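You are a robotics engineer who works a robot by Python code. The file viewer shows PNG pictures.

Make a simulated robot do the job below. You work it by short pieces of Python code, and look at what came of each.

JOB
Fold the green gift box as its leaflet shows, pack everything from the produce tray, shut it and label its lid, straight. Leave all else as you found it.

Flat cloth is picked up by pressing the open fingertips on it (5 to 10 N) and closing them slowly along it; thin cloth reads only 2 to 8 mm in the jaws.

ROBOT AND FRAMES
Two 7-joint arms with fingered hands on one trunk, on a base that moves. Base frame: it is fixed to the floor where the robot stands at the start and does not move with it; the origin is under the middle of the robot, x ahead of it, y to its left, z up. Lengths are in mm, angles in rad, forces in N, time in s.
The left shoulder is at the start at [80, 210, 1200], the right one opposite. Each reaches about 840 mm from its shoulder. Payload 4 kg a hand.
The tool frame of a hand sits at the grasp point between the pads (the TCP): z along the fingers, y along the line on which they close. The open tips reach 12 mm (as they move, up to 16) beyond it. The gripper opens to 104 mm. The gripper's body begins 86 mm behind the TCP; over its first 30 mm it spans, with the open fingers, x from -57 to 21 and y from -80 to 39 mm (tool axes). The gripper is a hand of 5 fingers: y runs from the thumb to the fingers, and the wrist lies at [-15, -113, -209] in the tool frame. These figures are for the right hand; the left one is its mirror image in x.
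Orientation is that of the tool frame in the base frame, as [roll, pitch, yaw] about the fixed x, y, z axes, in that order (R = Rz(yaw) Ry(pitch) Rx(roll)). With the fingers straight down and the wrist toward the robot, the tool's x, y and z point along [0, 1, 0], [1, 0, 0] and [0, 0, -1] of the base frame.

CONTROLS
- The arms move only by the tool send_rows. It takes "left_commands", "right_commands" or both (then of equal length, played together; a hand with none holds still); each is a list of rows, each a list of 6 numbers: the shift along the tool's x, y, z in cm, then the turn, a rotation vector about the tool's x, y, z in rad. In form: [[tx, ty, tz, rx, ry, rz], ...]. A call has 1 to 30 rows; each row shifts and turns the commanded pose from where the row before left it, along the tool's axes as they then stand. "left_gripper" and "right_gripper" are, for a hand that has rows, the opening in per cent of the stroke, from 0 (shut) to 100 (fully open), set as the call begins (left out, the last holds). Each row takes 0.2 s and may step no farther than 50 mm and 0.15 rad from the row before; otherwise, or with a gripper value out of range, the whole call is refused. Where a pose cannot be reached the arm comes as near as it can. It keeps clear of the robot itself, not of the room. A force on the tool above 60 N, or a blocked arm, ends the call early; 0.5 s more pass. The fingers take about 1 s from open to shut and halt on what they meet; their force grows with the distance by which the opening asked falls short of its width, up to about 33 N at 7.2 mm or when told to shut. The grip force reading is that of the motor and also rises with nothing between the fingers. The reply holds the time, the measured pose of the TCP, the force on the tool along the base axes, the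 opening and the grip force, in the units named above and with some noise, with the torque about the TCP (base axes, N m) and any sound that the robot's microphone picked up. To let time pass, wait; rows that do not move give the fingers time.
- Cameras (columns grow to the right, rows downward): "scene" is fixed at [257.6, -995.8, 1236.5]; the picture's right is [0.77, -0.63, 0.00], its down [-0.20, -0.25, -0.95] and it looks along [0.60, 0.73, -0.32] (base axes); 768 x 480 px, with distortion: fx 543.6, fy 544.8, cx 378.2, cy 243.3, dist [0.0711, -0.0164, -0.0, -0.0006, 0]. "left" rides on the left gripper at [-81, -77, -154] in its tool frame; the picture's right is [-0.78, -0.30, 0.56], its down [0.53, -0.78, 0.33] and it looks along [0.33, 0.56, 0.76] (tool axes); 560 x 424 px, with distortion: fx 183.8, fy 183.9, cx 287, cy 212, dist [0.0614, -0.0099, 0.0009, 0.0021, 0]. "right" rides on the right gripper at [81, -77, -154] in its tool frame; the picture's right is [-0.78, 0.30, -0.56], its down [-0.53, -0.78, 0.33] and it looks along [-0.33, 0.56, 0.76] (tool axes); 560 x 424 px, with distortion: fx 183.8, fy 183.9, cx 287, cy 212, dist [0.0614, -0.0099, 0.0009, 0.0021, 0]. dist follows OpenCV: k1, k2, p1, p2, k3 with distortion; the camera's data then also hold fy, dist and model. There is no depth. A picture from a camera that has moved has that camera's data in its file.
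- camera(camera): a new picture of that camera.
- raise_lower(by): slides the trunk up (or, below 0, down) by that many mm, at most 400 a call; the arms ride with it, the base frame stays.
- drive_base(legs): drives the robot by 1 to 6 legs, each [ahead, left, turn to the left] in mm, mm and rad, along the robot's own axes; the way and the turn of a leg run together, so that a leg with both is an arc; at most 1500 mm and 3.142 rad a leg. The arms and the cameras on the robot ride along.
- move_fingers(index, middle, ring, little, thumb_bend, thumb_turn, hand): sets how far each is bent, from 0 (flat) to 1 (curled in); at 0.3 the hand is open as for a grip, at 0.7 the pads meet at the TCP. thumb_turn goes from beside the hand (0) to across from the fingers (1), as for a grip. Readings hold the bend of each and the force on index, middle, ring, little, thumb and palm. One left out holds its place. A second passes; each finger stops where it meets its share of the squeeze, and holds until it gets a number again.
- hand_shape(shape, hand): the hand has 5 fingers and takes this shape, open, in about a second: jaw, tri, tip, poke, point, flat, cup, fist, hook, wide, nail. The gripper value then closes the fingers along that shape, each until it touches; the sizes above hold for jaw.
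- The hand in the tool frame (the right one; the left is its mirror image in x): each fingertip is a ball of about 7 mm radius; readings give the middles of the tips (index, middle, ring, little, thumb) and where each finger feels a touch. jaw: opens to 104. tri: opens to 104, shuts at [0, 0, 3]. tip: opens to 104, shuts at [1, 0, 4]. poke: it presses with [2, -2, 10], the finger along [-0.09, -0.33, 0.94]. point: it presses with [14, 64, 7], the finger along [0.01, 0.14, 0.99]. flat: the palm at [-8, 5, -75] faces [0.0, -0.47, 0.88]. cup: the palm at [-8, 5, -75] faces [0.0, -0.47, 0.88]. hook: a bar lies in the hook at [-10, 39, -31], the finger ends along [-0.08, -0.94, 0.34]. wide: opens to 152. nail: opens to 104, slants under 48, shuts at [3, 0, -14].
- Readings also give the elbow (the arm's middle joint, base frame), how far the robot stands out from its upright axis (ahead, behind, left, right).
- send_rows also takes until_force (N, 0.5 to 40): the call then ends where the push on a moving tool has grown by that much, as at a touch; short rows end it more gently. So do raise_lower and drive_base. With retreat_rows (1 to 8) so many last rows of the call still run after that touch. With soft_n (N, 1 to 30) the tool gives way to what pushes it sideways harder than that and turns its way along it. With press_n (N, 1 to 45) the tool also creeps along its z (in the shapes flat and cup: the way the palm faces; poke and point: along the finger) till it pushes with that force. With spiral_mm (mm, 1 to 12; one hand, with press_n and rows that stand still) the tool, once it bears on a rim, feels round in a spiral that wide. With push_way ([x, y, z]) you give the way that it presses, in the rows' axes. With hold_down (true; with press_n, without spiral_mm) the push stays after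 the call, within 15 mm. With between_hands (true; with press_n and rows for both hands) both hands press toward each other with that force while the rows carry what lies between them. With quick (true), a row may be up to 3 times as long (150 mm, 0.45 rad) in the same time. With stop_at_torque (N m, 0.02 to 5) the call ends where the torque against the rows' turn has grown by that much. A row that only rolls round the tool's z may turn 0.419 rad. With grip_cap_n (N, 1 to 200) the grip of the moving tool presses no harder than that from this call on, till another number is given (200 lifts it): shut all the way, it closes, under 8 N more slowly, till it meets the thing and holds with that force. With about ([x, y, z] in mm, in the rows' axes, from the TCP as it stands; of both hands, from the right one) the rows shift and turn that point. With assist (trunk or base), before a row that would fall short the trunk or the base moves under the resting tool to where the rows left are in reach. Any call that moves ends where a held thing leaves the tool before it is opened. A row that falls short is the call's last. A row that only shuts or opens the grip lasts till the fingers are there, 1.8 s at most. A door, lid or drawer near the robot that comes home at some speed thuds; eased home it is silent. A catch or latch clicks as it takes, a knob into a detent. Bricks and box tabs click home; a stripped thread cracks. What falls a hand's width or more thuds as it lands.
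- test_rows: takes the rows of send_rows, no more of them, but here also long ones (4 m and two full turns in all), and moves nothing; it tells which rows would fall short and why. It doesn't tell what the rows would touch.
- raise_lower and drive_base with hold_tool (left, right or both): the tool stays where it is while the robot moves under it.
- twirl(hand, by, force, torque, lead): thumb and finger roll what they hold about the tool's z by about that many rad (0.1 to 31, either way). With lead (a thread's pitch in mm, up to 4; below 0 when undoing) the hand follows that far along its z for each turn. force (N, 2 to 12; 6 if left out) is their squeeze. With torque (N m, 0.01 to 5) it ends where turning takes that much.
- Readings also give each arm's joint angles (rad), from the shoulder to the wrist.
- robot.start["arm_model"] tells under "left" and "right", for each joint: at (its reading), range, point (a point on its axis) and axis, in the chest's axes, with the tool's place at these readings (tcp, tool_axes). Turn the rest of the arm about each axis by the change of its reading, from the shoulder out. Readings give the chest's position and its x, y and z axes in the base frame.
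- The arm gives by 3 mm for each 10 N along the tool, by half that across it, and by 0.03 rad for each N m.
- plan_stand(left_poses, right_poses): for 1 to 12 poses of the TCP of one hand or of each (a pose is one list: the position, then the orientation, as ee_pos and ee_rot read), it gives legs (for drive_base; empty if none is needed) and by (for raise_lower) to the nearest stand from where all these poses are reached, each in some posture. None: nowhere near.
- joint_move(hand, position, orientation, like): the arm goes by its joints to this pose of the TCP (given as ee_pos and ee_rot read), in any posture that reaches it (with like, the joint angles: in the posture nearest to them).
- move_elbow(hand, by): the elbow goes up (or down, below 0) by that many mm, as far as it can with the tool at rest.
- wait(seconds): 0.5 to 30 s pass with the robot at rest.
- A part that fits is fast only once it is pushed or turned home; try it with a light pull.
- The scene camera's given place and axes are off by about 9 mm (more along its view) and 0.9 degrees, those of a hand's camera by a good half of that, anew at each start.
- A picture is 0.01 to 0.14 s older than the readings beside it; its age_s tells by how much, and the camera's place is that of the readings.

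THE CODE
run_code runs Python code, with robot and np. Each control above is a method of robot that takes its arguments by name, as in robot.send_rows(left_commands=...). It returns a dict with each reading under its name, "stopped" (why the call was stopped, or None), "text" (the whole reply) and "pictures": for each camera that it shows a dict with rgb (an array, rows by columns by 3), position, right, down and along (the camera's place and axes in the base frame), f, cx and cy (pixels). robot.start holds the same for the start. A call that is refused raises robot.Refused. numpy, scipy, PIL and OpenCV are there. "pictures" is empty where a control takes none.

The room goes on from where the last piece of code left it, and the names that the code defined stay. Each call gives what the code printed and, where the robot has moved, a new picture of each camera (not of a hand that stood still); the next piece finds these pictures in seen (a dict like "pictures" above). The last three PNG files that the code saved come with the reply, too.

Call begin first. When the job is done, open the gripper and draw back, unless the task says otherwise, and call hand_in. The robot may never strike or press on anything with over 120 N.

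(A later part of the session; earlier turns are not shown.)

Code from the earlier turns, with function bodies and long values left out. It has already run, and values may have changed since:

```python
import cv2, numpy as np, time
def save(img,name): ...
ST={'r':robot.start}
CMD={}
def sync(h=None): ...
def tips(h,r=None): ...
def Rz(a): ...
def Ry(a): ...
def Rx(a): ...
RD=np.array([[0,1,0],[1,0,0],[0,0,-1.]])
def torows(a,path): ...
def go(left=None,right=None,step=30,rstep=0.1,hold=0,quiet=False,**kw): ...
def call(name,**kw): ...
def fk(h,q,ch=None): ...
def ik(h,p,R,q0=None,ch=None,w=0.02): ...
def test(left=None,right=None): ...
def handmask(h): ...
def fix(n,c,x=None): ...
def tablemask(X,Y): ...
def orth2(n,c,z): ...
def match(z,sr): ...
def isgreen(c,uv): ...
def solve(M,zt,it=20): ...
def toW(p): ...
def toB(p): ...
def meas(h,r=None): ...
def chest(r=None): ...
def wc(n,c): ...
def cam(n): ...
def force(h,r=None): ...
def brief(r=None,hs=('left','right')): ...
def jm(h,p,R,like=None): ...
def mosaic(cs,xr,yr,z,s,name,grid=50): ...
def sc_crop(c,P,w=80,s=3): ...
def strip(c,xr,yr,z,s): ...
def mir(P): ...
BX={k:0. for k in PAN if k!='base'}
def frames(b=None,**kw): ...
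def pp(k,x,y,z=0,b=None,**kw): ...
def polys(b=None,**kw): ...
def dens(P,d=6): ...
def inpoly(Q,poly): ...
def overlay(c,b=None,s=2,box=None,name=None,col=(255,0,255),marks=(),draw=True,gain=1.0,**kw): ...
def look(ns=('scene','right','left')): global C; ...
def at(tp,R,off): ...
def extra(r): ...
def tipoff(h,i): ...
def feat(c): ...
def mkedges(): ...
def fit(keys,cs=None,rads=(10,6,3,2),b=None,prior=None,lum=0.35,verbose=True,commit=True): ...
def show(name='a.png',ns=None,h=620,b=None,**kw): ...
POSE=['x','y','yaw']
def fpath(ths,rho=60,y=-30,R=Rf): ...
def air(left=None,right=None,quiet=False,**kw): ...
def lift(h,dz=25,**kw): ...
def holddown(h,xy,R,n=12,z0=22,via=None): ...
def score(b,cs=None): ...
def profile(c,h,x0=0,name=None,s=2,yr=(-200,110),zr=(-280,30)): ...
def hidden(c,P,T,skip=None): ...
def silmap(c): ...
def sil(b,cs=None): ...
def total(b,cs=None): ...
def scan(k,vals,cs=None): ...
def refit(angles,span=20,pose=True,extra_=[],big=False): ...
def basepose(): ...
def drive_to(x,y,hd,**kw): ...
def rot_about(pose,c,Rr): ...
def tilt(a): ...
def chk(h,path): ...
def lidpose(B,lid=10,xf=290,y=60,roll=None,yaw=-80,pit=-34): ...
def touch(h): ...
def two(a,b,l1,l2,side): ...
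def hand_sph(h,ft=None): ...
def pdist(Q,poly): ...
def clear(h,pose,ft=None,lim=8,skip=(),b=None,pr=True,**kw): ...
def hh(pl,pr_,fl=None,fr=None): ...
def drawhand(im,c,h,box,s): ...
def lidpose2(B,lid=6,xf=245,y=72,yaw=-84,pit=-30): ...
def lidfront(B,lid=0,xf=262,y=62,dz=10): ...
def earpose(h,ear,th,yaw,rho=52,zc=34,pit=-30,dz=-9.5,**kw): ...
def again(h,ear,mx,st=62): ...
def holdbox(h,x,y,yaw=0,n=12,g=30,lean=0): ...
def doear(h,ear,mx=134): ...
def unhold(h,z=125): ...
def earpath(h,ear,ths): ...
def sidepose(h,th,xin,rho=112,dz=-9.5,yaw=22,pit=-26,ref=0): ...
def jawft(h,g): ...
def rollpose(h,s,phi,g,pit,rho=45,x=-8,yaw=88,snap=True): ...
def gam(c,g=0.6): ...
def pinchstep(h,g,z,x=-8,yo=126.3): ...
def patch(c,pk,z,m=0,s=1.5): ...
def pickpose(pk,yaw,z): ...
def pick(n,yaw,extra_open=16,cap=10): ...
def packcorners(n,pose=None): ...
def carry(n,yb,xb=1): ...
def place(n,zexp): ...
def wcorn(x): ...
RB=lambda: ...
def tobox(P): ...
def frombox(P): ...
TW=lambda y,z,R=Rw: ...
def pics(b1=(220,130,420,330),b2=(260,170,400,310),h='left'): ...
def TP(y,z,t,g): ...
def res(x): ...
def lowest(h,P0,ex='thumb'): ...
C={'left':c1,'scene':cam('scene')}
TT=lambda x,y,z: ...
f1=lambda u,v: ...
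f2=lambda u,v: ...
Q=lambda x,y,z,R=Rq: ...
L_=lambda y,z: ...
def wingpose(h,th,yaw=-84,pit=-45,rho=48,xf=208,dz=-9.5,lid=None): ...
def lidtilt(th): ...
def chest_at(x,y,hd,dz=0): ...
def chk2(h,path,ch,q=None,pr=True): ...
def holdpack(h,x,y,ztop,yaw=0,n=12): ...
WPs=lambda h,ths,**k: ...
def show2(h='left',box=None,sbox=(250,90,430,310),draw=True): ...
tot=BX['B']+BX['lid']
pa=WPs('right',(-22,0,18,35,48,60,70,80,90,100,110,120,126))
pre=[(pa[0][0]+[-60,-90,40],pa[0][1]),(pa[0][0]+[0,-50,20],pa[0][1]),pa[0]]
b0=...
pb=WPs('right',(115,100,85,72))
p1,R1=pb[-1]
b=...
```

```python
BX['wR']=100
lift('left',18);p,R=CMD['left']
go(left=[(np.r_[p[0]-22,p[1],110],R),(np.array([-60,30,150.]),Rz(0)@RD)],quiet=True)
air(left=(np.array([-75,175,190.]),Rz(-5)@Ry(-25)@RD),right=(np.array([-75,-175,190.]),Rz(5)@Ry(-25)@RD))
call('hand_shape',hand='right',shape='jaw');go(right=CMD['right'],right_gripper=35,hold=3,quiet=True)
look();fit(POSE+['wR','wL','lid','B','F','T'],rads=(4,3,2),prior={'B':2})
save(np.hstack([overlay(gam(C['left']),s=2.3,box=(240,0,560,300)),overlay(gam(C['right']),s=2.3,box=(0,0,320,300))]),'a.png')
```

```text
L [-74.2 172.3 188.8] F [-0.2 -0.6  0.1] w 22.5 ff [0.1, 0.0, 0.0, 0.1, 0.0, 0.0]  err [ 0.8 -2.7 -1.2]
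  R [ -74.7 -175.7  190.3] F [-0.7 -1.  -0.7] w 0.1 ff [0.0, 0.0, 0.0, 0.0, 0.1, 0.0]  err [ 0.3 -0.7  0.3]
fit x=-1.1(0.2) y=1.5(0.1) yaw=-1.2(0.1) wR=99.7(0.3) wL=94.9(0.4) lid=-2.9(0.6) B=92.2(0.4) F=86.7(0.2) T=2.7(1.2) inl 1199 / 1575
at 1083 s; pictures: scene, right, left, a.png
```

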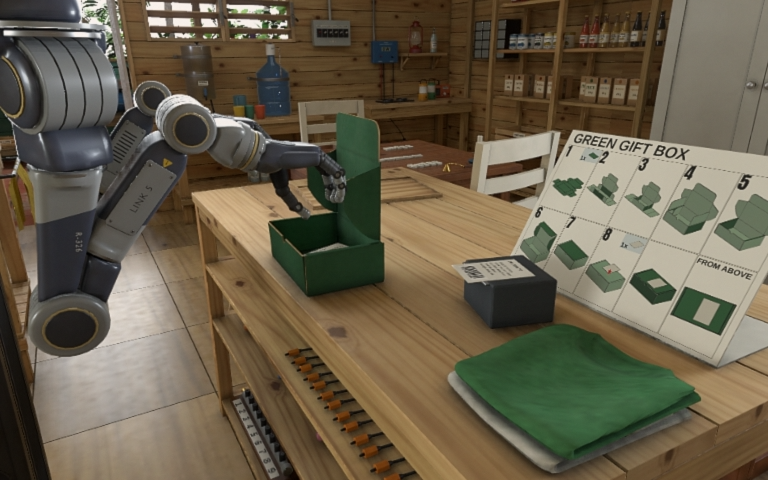

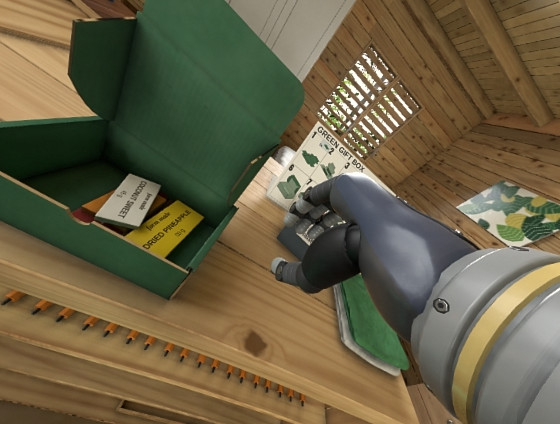

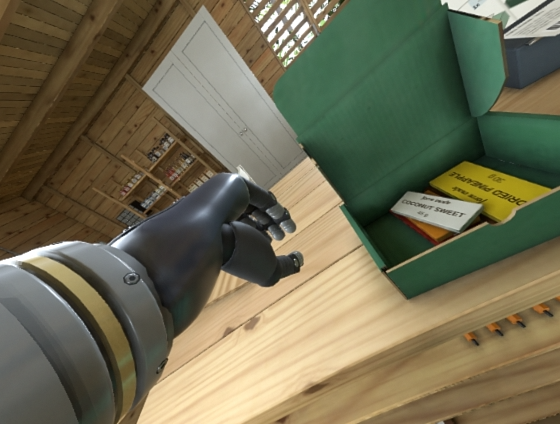

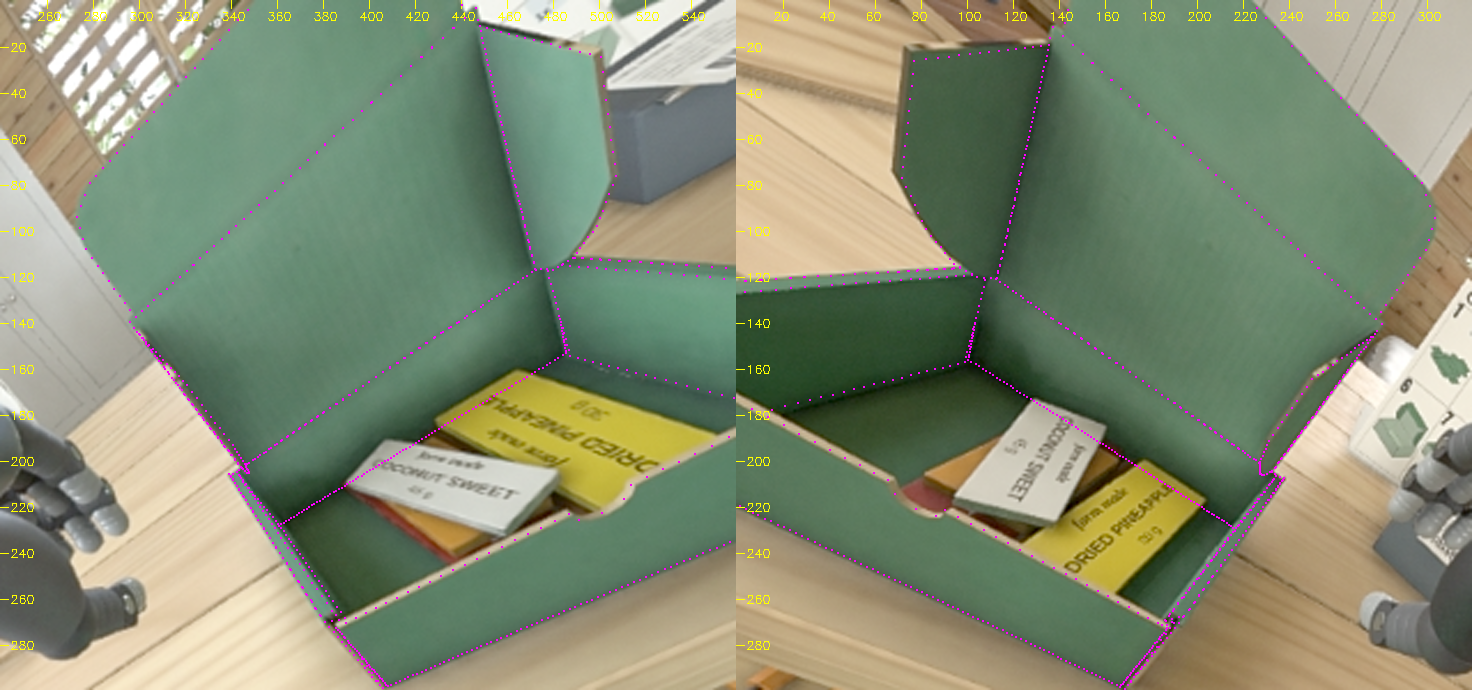

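```python
call('hand_shape',hand='right',shape='point');call('wait',seconds=.5)
Rn=Rz(BX['yaw']-5)@Ry(-55)@RD
NP=lambda th,rho=55,dz=9.5: at(pp('wR',250,-(107.5+rho),dz,wR=th),Rn,tipoff('right',0))
way=[(NP(120)[0]+[-70,0,0],Rn),NP(120),NP(105),NP(90),NP(76)]
for P,th in zip(way,(100,100,100,90,76)): clear('right',P,lim=15,wR=th)
chk2('right',way,None);t=test(right=way)
```

```text
[-77. -81. 122.] {'wR': 100} 
   [ -7. -81. 122.] {'wR': 100} wR:middle 7; wR:index 14
   [-15. -93. 122.] {'wR': 100} wR:index 2; wR:index_tip 5
   [ -19. -107.  123.] {'wR': 90} wR:index -0; wR:index_tip -0
   [ -20. -121.  123.] {'wR': 76} wR:index_tip 0; wR:index 2
tcp [-77. -81. 122.] wrist [-313.  -71.  149.] elbow [-607.  -73.  215.] q [ 0.7 -0.9 -0.8  2.  -0.1  0.3 -0.5] 
tcp [ -7. -81. 122.] wrist [-243.  -71.  149.] elbow [-542.  -52.  173.] q [ 0.9 -0.8 -1.   1.9 -0.1  0.2 -0.5] 
tcp [-15. -93. 122.] wrist [-251.  -83.  150.] elbow [-551.  -63.  171.] q [ 0.9 -0.7 -0.9  1.9 -0.1  0.2 -0.4] 
tcp [ -19. -107.  123.] wrist [-256.  -97.  150.] elbow [-555.  -74.  167.] q [ 0.8 -0.7 -0.9  2.  -0.1  0.2 -0.4] 
tcp [ -20. -121.  123.] wrist [-257. -110.  150.] elbow [-556.  -84.  161.] q [ 0.8 -0.7 -0.8  2.  -0.1  0.1 -0.4] 
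TEST every row is in reach
right fingertips at the last pose, as now bent (base frame): [[805.0, -221.0, 994.0], [716.0, -217.0, 968.0], [705.0, -229.0, 969.0], [698.0, -240.0, 972.0], [768.0, -205.0, 983.0]]
at 1086 s; pictures: scene, right
```

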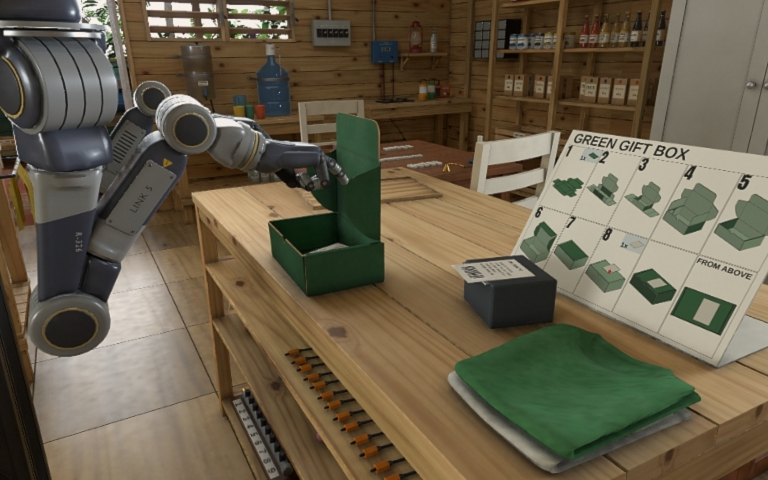

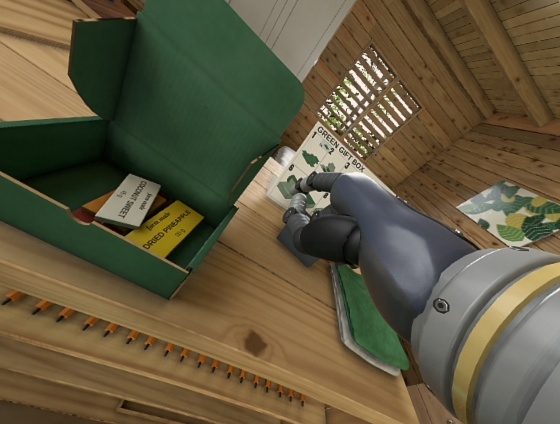

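```python
drive_to(-585,10,0,hold_tool='both')
t=test(right=way)
if 'every row' in t['text']:
    air(right=way[:2]);print(toW(ST['r']['right_elbow']))
    go(right=way[2:],step=3,hold=3);touch('right')
    go(right=[NP(95),NP(115),way[0]],step=8,hold=3)
    look();BX['wR']=94;fit(POSE+['wR','wL','lid','B','F','T'],rads=(5,3,2),prior={'B':2})
    save(np.hstack([overlay(gam(C['left']),s=2.3,box=(240,0,560,300)),overlay(gam(C['right']),s=2.3,box=(60,0,380,300))]),'a.png')
```

```text
base [-587.24   12.07   -0.49]
  L [-75.2 172.3 188.7] F [ 0.1  0.3 -0.3] w 22.5 ff [0.0, 0.0, 0.0, 0.1, 0.0, 0.0]  err [0. 0. 0.]
  R [ -77.  -176.5  190.2] F [ 0.4  0.1 -0. ] w 96.2 ff [0.0, 0.0, 0.0, 0.0, 0.0, 0.0]  err [0. 0. 0.]
TEST every row is in reach
right fingertips at the last pose, as now bent (base frame): [[804.0, -221.0, 994.0], [715.0, -217.0, 968.0], [704.0, -229.0, 969.0], [697.0, -239.0, 972.0], [768.0, -205.0, 982.0]]
  R [ -6.9 -82.1 123.3] F [ 0.3 -0.2  0.2] w 96.2 ff [0.0, 0.1, 0.0, 0.1, 0.0, 0.0]  err [-0.4 -0.9  0.9]
[-501.43 -212.7    83.3 ]
  R [ -19.9 -119.9  122.3] F [-0.3  0.4  0.4] w 0.1 ff [0.6, 0.0, 0.1, 0.0, 0.0, 0.0]  err [ 0.2  0.9 -0.2]
   right_touch: [[8.6, 63.4, 2.1], -, -, -, -]
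  R [-77.3 -80.8 121.9] F [-0.2  0.1  0.1] w 0.1 ff [0.0, 0.0, 0.0, 0.0, 0.1, 0.1]  err [-0.8  0.4 -0.5]
fit x=-2.5(0.2) y=0.0(0.1) yaw=-1.3(0.1) wR=87.9(0.4) wL=93.4(0.4) lid=-2.3(0.7) B=92.0(0.4) F=88.2(0.3) T=0.3(1.0) inl 1090 / 1459
at 1100 s; pictures: scene, right, a.png
```

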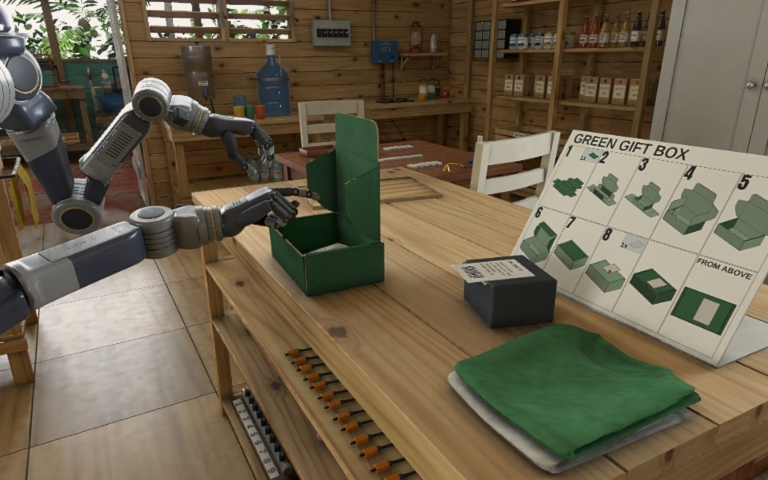

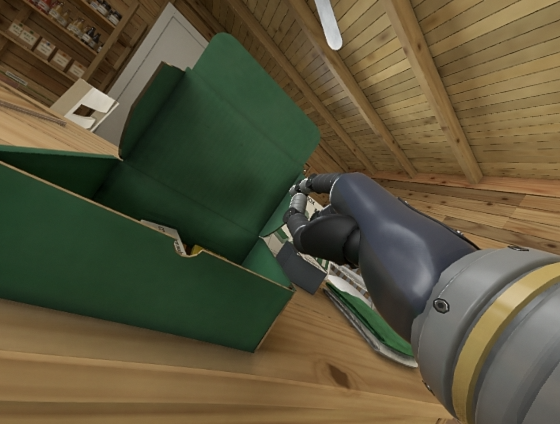

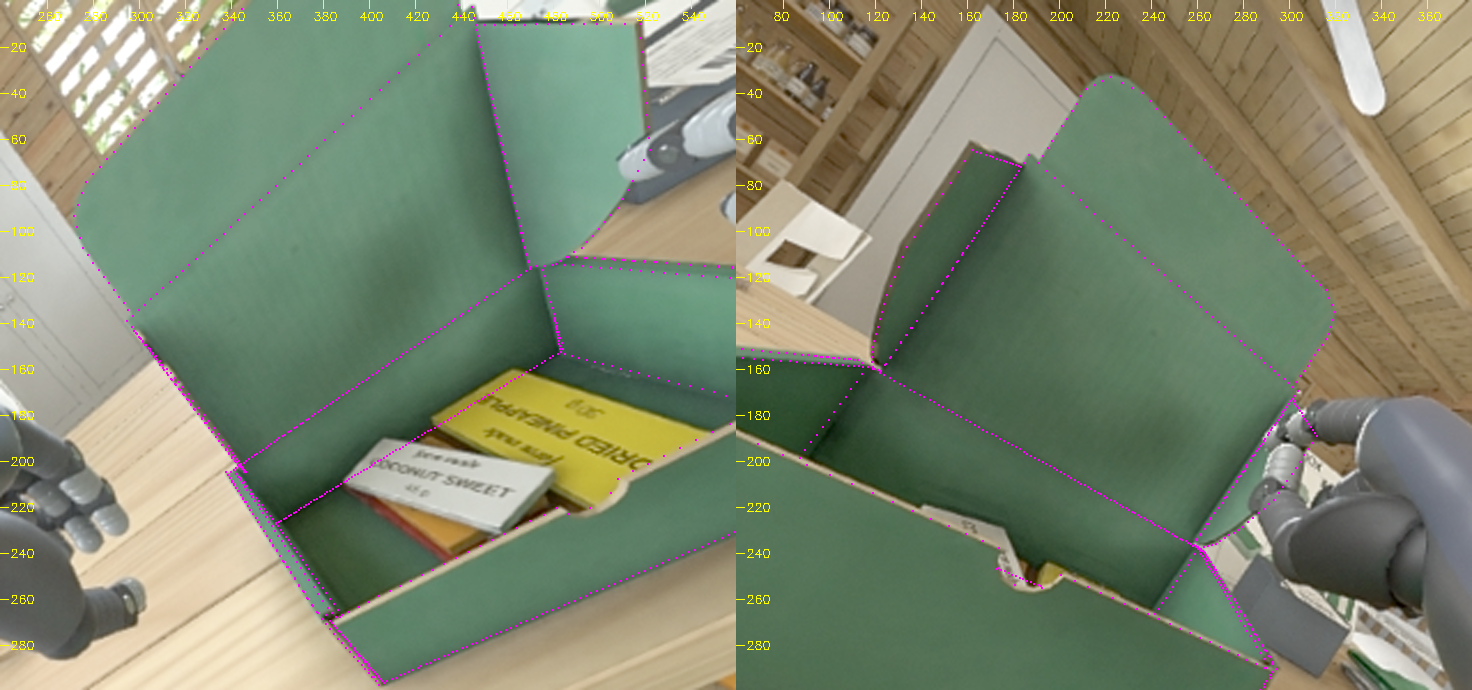

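```python
call('hand_shape',hand='right',shape='tri');go(right=CMD['right'],right_gripper=35,hold=4,quiet=True);print(ST['r']['right_fingertips'])
def tuckpose(psi,lag=0,d=55,y=-4,lid=None,dz=0):
    lid=BX['lid'] if lid is None else lid
    P=pp('T',305+d,y,dz,T=psi,lid=lid);a=psi+lid+BX['B']-90-lag
    return (P,Rz(BX['yaw'])@Ry(-a)@RD)
l0=BX['lid']
TPATH=[tuckpose(p,lag=np.interp(p,[0,20,60,100],[-8,-10,0,18]),d=np.interp(p,[0,30],[55,54]),lid=l0-np.interp(p,[30,100],[0,6])) for p in(0,10,20,35,50,65,80,90,100)]
pre=[(np.array([-70,-60,260.]),Ry(-35)@RD),(np.array([0,-15,345.]),Ry(-15)@RD),(TPATH[0][0]+[-5,0,45],TPATH[0][1])]
for dz in(0,100,180):
    ch=chest_at(*basepose(),dz);print(dz,chk2('right',pre+TPATH,ch,pr=False))
chk2('right',pre+TPATH,chest_at(*basepose(),100))
for P in pre: clear('right',P,lim=20)
for P,p in zip(TPATH[::2],(0,20,50,80,100)): clear('right',P,jawft('right',3),lim=20,T=p,lid=l0-np.interp(p,[30,100],[0,6]),skip=('T',));print(hh(CMD['left'],P))
```

```text
[[8.1, 24.7, 4.4], [-10.0, 24.5, 4.0], [-24.6, -7.4, -55.0], [-37.1, -7.6, -62.7], [0.0, -26.4, 3.2]]
0 (np.float64(0.0), np.float64(0.15), 98)
100 (np.float64(0.0), np.float64(0.33), 184)
180 (np.float64(0.0), np.float64(0.53), 263)
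tcp [-70. -60. 260.] wrist [-283.  -75.  366.] elbow [-475. -217.  184.] q [ 0.2  0.2 -0.7  2.  -0.6 -1.1  0.6] 
tcp [  0. -15. 345.] wrist [-164.  -30.  518.] elbow [-281. -177.  283.] q [-0.1  0.9 -0.4  1.6 -0.1 -1.7  0.5] 
tcp [ 68.  -6. 329.] wrist [-73. -18. 521.] elbow [-251. -161.  326.] q [-0.2  1.1 -0.4  1.2 -0.  -1.6  0.5] 
tcp [ 73.  -6. 284.] wrist [-68. -18. 476.] elbow [-265. -166.  304.] q [-0.2  1.  -0.4  1.2 -0.  -1.5  0.5] 
tcp [ 64.  -5. 283.] wrist [-111.  -17.  445.] elbow [-294. -178.  269.] q [-0.1  0.8 -0.5  1.4 -0.2 -1.3  0.6] 
tcp [ 54.  -5. 280.] wrist [-148.  -16.  405.] elbow [-329. -189.  239.] q [-0.1  0.7 -0.5  1.5 -0.4 -1.2  0.7] 
tcp [ 43.  -5. 274.] wrist [-179.  -15.  359.] elbow [-369. -198.  214.] q [-0.1  0.5 -0.6  1.6 -0.6 -1.   0.8] 
tcp [ 37.  -5. 265.] wrist [-197.  -15.  310.] elbow [-402. -204.  200.] q [-0.1  0.4 -0.6  1.6 -1.  -0.8  1.1] 
tcp [ 33.  -5. 254.] wrist [-205.  -14.  263.] elbow [-423. -210.  194.] q [-0.   0.3 -0.7  1.5 -1.3 -0.7  1.4] 
tcp [ 32.  -5. 242.] wrist [-206.  -14.  222.] elbow [-427. -216.  193.] q [ 0.   0.3 -0.8  1.4 -1.7 -0.8  1.8] 
tcp [ 32.  -5. 233.] wrist [-203.  -14.  194.] elbow [-423. -219.  194.] q [ 0.1  0.3 -0.8  1.3 -1.8 -0.8  2. ] 
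tcp [ 34.  -5. 225.] wrist [-197.  -15.  166.] elbow [-413. -221.  197.] q [ 0.1  0.4 -0.9  1.2 -1.9 -0.9  2.1] 
   [-70. -60. 260.] {} 
   [  0. -15. 345.] {} 
   [ 68.  -6. 329.] {} 
   [ 73.  -6. 284.] {'T': 0, 'lid': -2} 
('palm', 'cam', 160)
   [ 54.  -5. 280.] {'T': 20, 'lid': -2} 
('palm', 'cam', 104)
   [ 37.  -5. 265.] {'T': 50, 'lid': -4} 
('cam', 'cam', 44)
   [ 32.  -5. 242.] {'T': 80, 'lid': -7} 
('thumb', 'cam', 56)
   [ 34.  -5. 225.] {'T': 100, 'lid': -8} 
('thumb', 'cam', 61)
at 1103 s; pictures: scene, right
```

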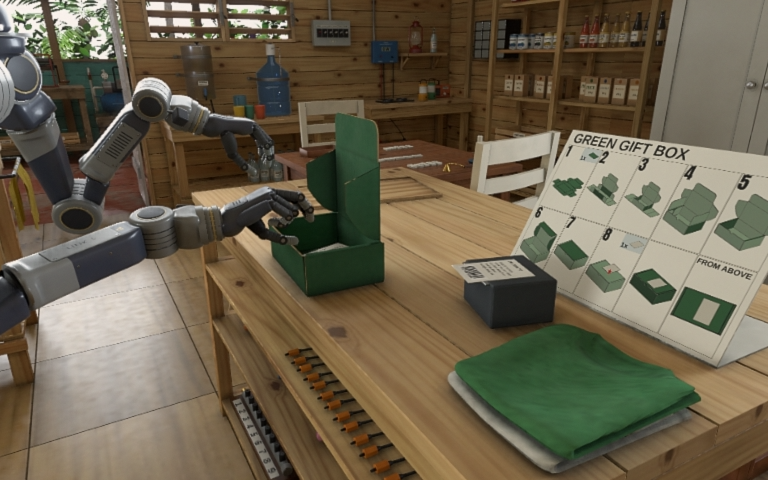

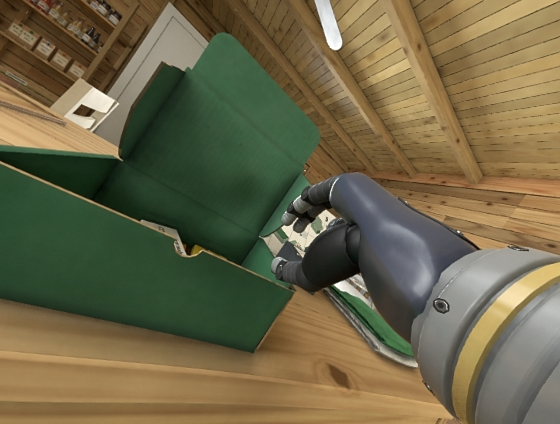

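```python
air(left=(np.array([-50,250,150.]),Rz(-25)@Ry(-25)@RD),right=(np.array([-80,-70,160.]),Ry(-45)@RD),quiet=True)
call('raise_lower',by=100);call('wait',seconds=.5);sync();brief()
t=test(right=pre+TPATH)
air(right=pre)
look();fit(POSE+['lid','B','T'],rads=(4,3,2),prior={'B':2})
show2('right',box=(120,80,420,380),sbox=(260,40,440,260))
```

```text
L [-52.  250.5 249.4] F [-0.1  0.1 -0.1] w 22.5 ff [0.1, 0.0, 0.0, 0.0, 0.0, 0.1]  err [0. 0. 0.]
  R [-80.4 -70.9 259.5] F [ 0.1 -0.1  0. ] w 34.8 ff [0.1, 0.0, 0.0, 0.0, 0.0, 0.1]  err [0. 0. 0.]
TEST every row is in reach
right fingertips at the last pose, as now bent (base frame): [[857.0, -116.0, 1067.0], [853.0, -133.0, 1068.0], [786.0, -133.0, 1050.0], [777.0, -143.0, 1051.0], [842.0, -121.0, 1017.0]]
  R [ 68.1  -6.9 327.7] F [0.1 0.5 0.4] w 34.8 ff [0.1, 0.1, 0.0, 0.0, 0.1, 0.1]  err [ 0.1 -1.2 -1.3]
fit x=-2.4(0.1) y=0.2(0.1) yaw=-1.1(0.1) lid=-4.2(0.7) B=92.7(0.4) T=3.9(0.8) inl 1241 / 1722
at 1112 s; pictures: scene, right, left, a.png
```

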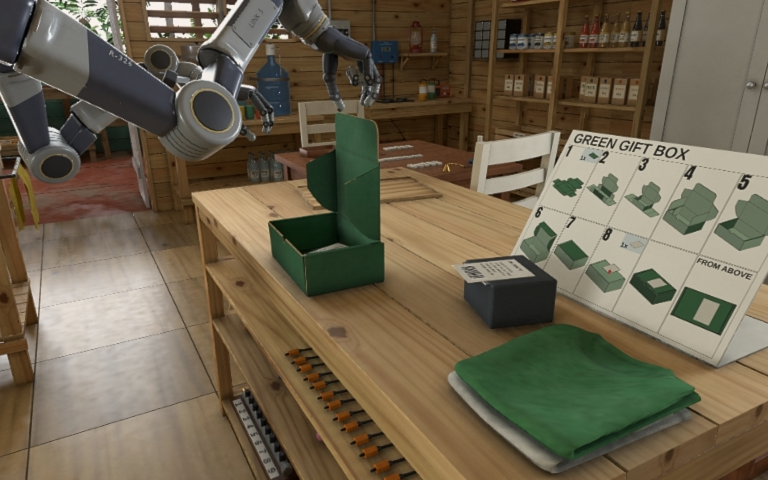

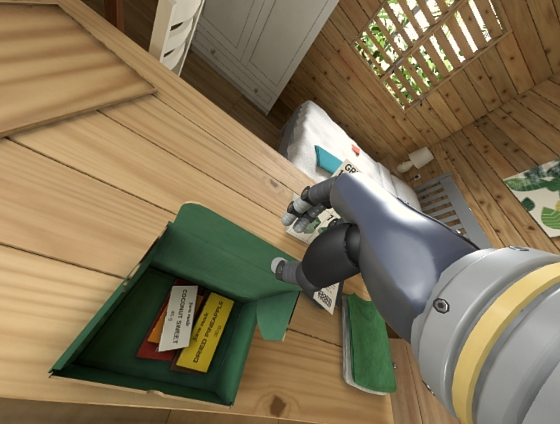

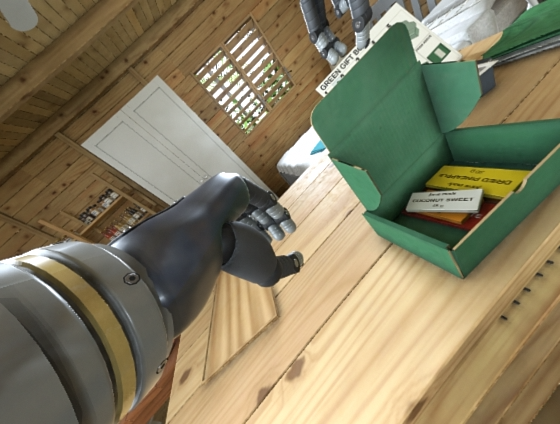

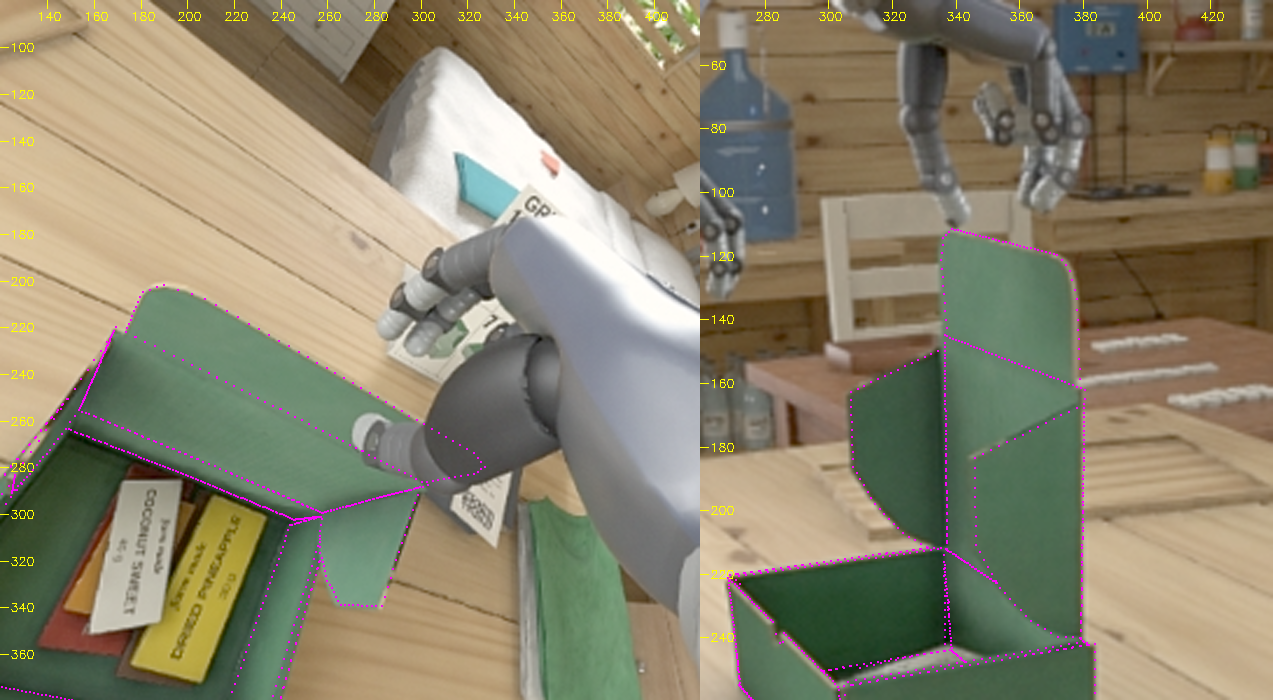

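```python
sync('right')
r=go(right=TPATH[0],step=6,hold=2,until_force=4)
r=go(right=CMD['right'],hold=8,right_gripper=0,grip_cap_n=25);touch('right')
r=go(right=TPATH[1:4],step=3,rstep=0.06,hold=3);touch('right')
look();BX['T']=25;refit(['T','lid'],span=20,pose=False);fit(POSE+['lid','B','T'],rads=(3,2),prior={'B':2})
show2('left',box=(280,0,560,290),sbox=(250,60,440,310))
```

```text
R [ 73.8  -4.7 286.8] F [ 0.3 -0.2 -0.3] w 34.8 ff [0.0, 0.1, 0.0, 0.1, 0.0, 0.0]  err [0.8 1.  2.8]
  R [ 73.6  -3.1 285.4] F [-0.2 -0.1  0.1] w 0.0 ff [12.7, 11.2, 0.0, 0.0, 23.8, 0.0]  err [0.6 2.6 1.4]
   right_touch: [[8.0, 0.1, 3.7], [-7.9, -0.3, 3.2], -, -, [-0.3, -2.9, 2.4]]
  R [ 41.1  -2.6 280.3] F [-2.1 -0.7  8.1] w 0.0 ff [16.9, 11.7, 0.0, 0.0, 27.5, 0.0]  err [-2.3  2.4  6.8]
   right_touch: [[8.8, 0.2, 2.7], [-9.0, 0.2, 2.1], -, -, [0.6, -2.9, 3.2]]
fit T=22.4(0.4) lid=0.2(0.1) inl 1166 / 1479
fit x=-1.1(0.2) y=0.2(0.1) yaw=-1.0(0.1) lid=1.5(0.6) B=92.5(0.3) T=20.8(0.6) inl 1136 / 1515
at 1121 s; pictures: scene, right, a.png
```

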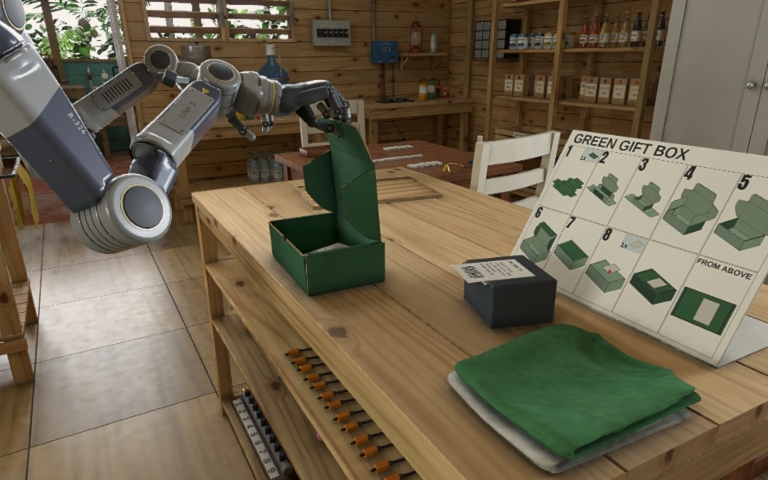

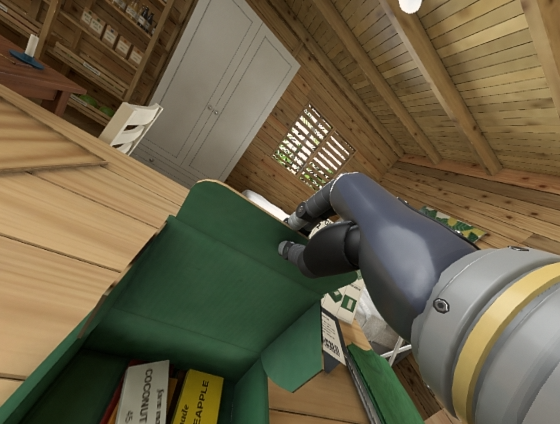

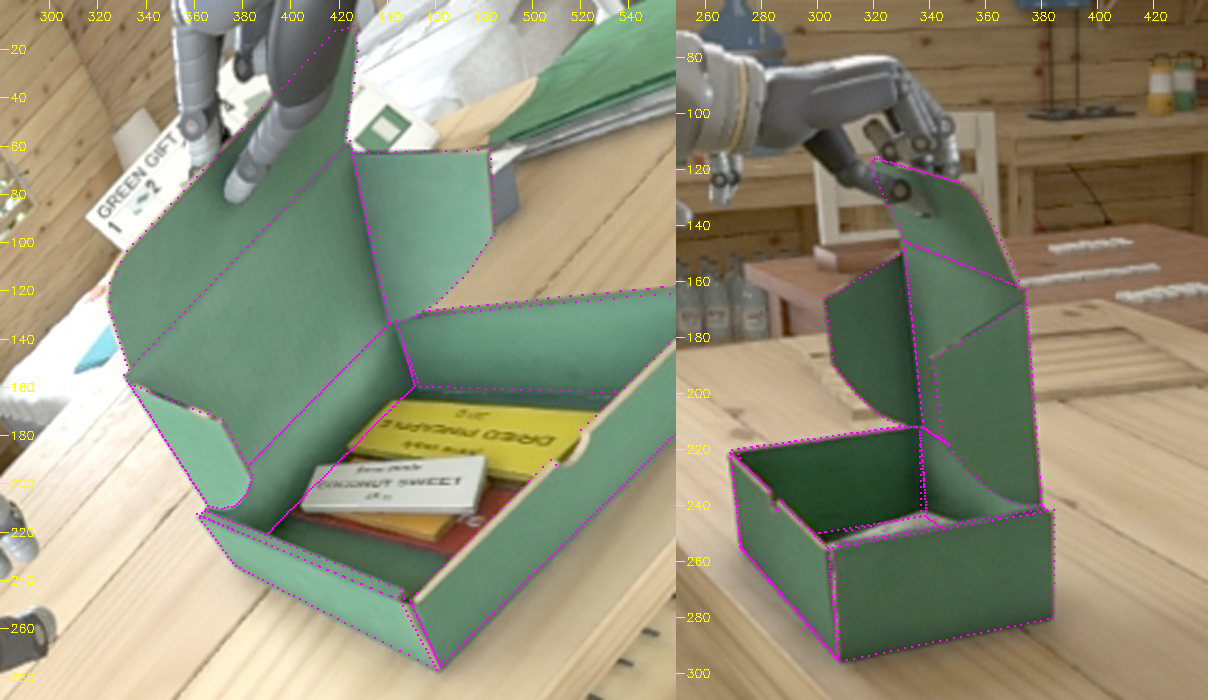

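```python
r=go(right=TPATH[4:7],step=3,rstep=0.06,hold=3);touch('right')
look();BX['T']=72;BX['lid']=-5;refit(['T','lid'],span=20,pose=False);fit(POSE+['lid','B','T'],rads=(3,2),prior={'B':2})
R_,t_=frames()['T'];print((tips('right')[[0,1,4]]-t_)@R_)
show2('left',box=(280,0,560,290),sbox=(250,60,440,310))
```

```text
R [ 28.8  -2.1 247.8] F [-1.7 -1.1  7.1] w 0.0 ff [15.5, 12.4, 0.0, 0.0, 21.7, 0.0]  err [-2.9  2.7  5.8]
   right_touch: [[8.0, 0.1, 5.2], [-9.2, 0.2, 4.5], -, -, [0.3, -3.4, 2.3]]
fit T=76.6(0.2) lid=-5.7(0.1) inl 1084 / 1398
fit x=-1.1(0.2) y=0.8(0.1) yaw=-0.9(0.1) lid=-4.2(0.6) B=91.7(0.4) T=76.0(0.4) inl 1038 / 1419
[[354.67   5.21  -6.76]
 [356.86 -10.88  -6.93]
 [358.4   -2.22   3.82]]
at 1125 s; pictures: scene, right, a.png
```

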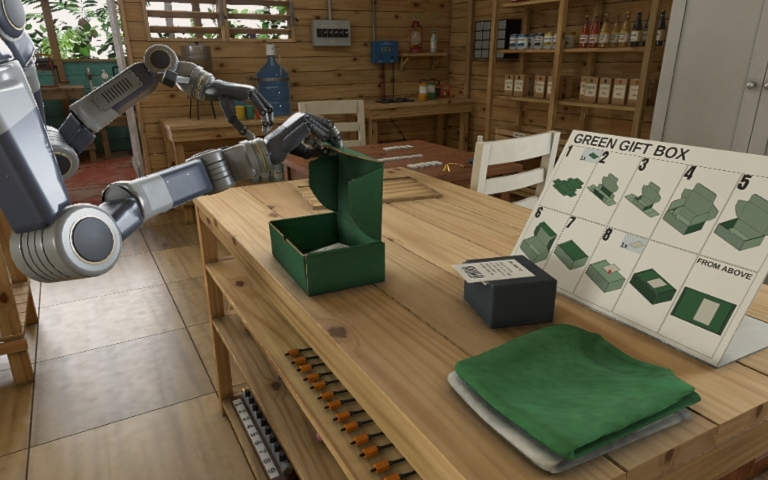

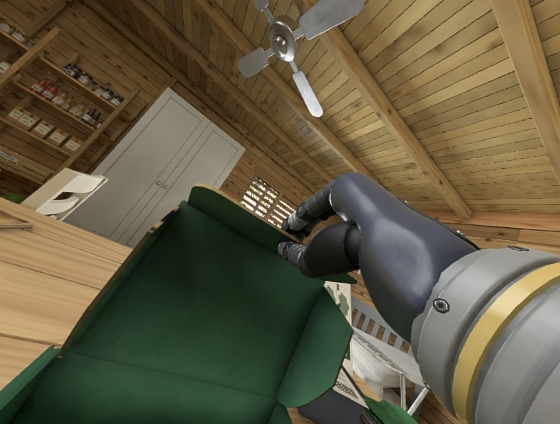

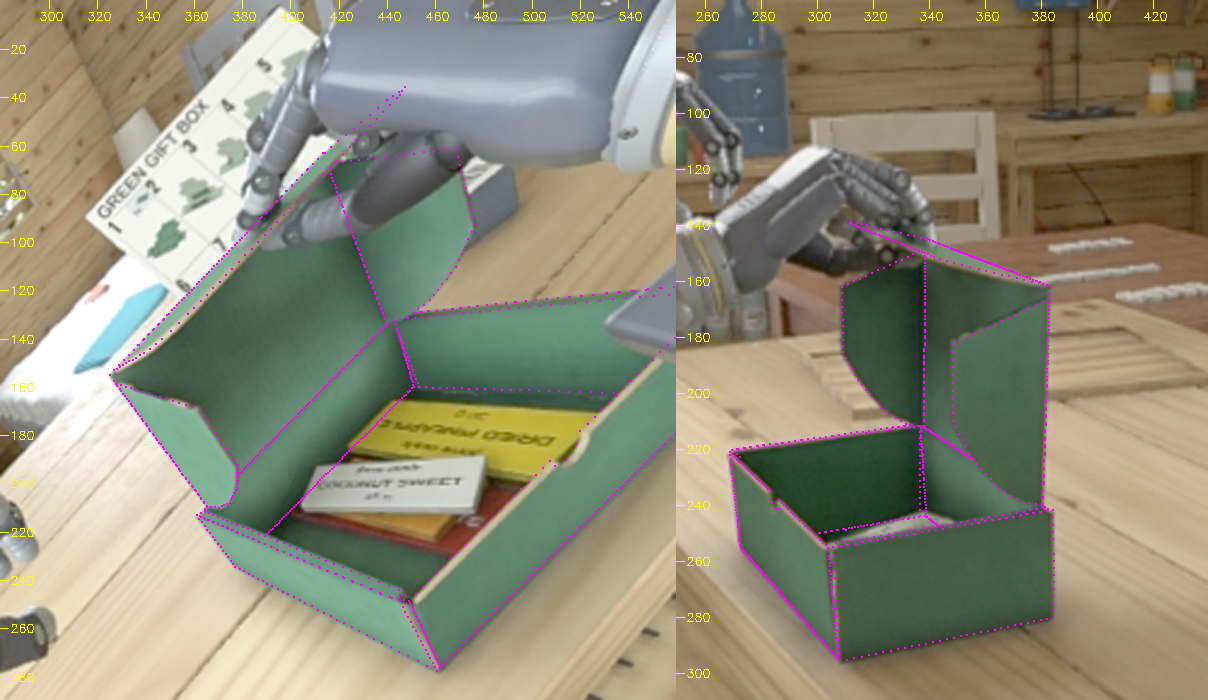

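```python
BX.update(x=-2.4,y=0.2,yaw=-1.1,B=92.0)
r=go(right=[tuckpose(90,lag=8,d=54,lid=-7),tuckpose(104,lag=12,d=54,lid=-7)],step=3,rstep=0.06,hold=4);touch('right')
look();BX['T']=99;BX['lid']=-5;refit(['T','lid'],span=10,pose=False)
psi_max=BX['T']
R_,t_=frames()['T'];print((tips('right')[[0,1,4]]-t_)@R_)
show2('left',box=(280,0,560,290),sbox=(250,60,440,310))
```

```text
R [ 30.6  -1.6 223.7] F [-0.9 -2.2  6.5] w 0.0 ff [16.7, 11.2, 0.1, 0.1, 21.6, 0.1]  err [-1.3  2.9  3.8]
   right_touch: [[8.9, 0.6, 5.0], [-7.7, -0.2, 3.8], -, -, [-0.5, -3.9, 2.2]]
fit T=104.8(0.2) lid=-6.5(0.2) inl 1001 / 1278
[[353.46   8.06  -7.57]
 [354.77  -9.65  -7.88]
 [357.64  -1.49   3.53]]
at 1127 s; pictures: scene, right, a.png
```

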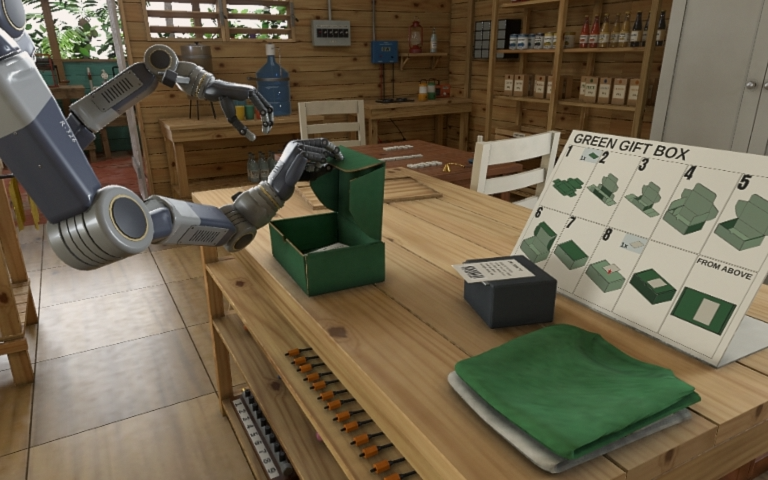

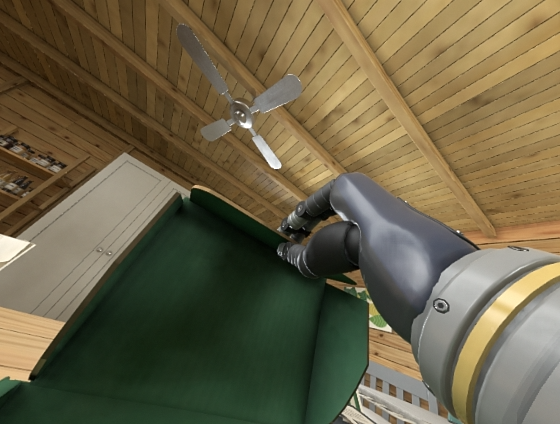

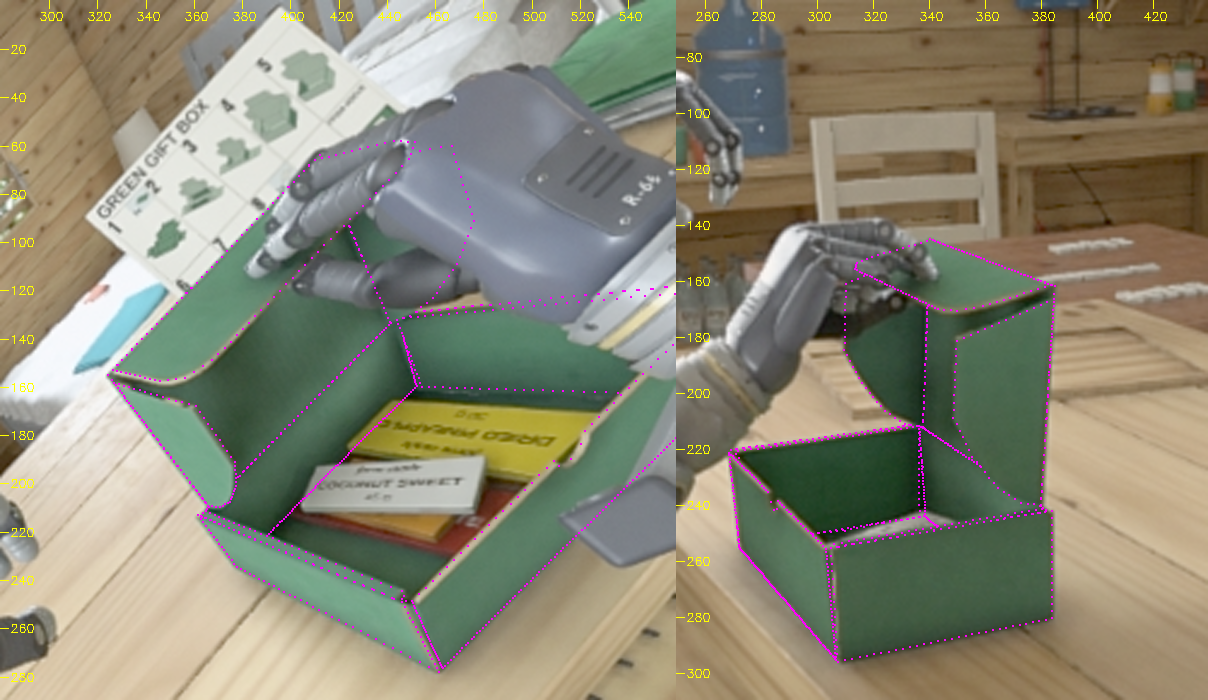

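```python
for ps in (92,82,72):
    r=go(right=[tuckpose(ps,lag=3,d=54,lid=-5)],step=3,rstep=0.06,hold=3)
go(right=CMD['right'],hold=5,right_gripper=35,grip_cap_n=200,quiet=True)
p,R=CMD['right'];go(right=[(p+R@[0,0,-50],R),(p+R@[0,0,-80]+[0,-30,40],R)],step=12,hold=3)
look();BX['T']=70;BX['lid']=-3;refit(['T','lid'],span=14,pose=False);fit(POSE+['lid','B','T','wL','wR','F'],rads=(3,2),prior={'B':2})
show2('left',box=(280,0,560,290),sbox=(250,60,440,310))
```

```text
R [ 24.8  -1.6 231.4] F [-0.9 -1.1  2.5] w 0.0 ff [13.7, 10.9, 0.1, 0.1, 21.7, 0.1]  err [-1.3  2.8  1.7]
  R [ 27.9  -2.3 240.6] F [-0.5 -0.5  2.6] w 0.0 ff [16.0, 9.5, 0.0, 0.0, 23.1, 0.1]  err [0.8 2.1 1.5]
  R [ 29.6  -3.1 249.2] F [-0.2 -0.6  1.8] w 0.0 ff [15.4, 8.1, 0.1, 0.1, 22.1, 0.0]  err [-0.1  1.3  1.1]
  R [-43.4 -31.1 319.3] F [-0.4 -0.1  0.1] w 36.8 ff [0.0, 0.1, 0.1, 0.0, 0.0, 0.1]  err [ 0.   1.9 -1.3]
fit T=73.1(0.4) lid=-4.2(0.2) inl 980 / 1261
fit x=-0.6(0.2) y=0.6(0.2) yaw=-1.0(0.1) lid=-2.9(0.6) B=92.0(0.4) T=71.5(0.5) wL=93.3(0.2) wR=88.3(0.4) F=86.5(0.2) inl 999 / 1296
at 1138 s; pictures: scene, right, a.png
```

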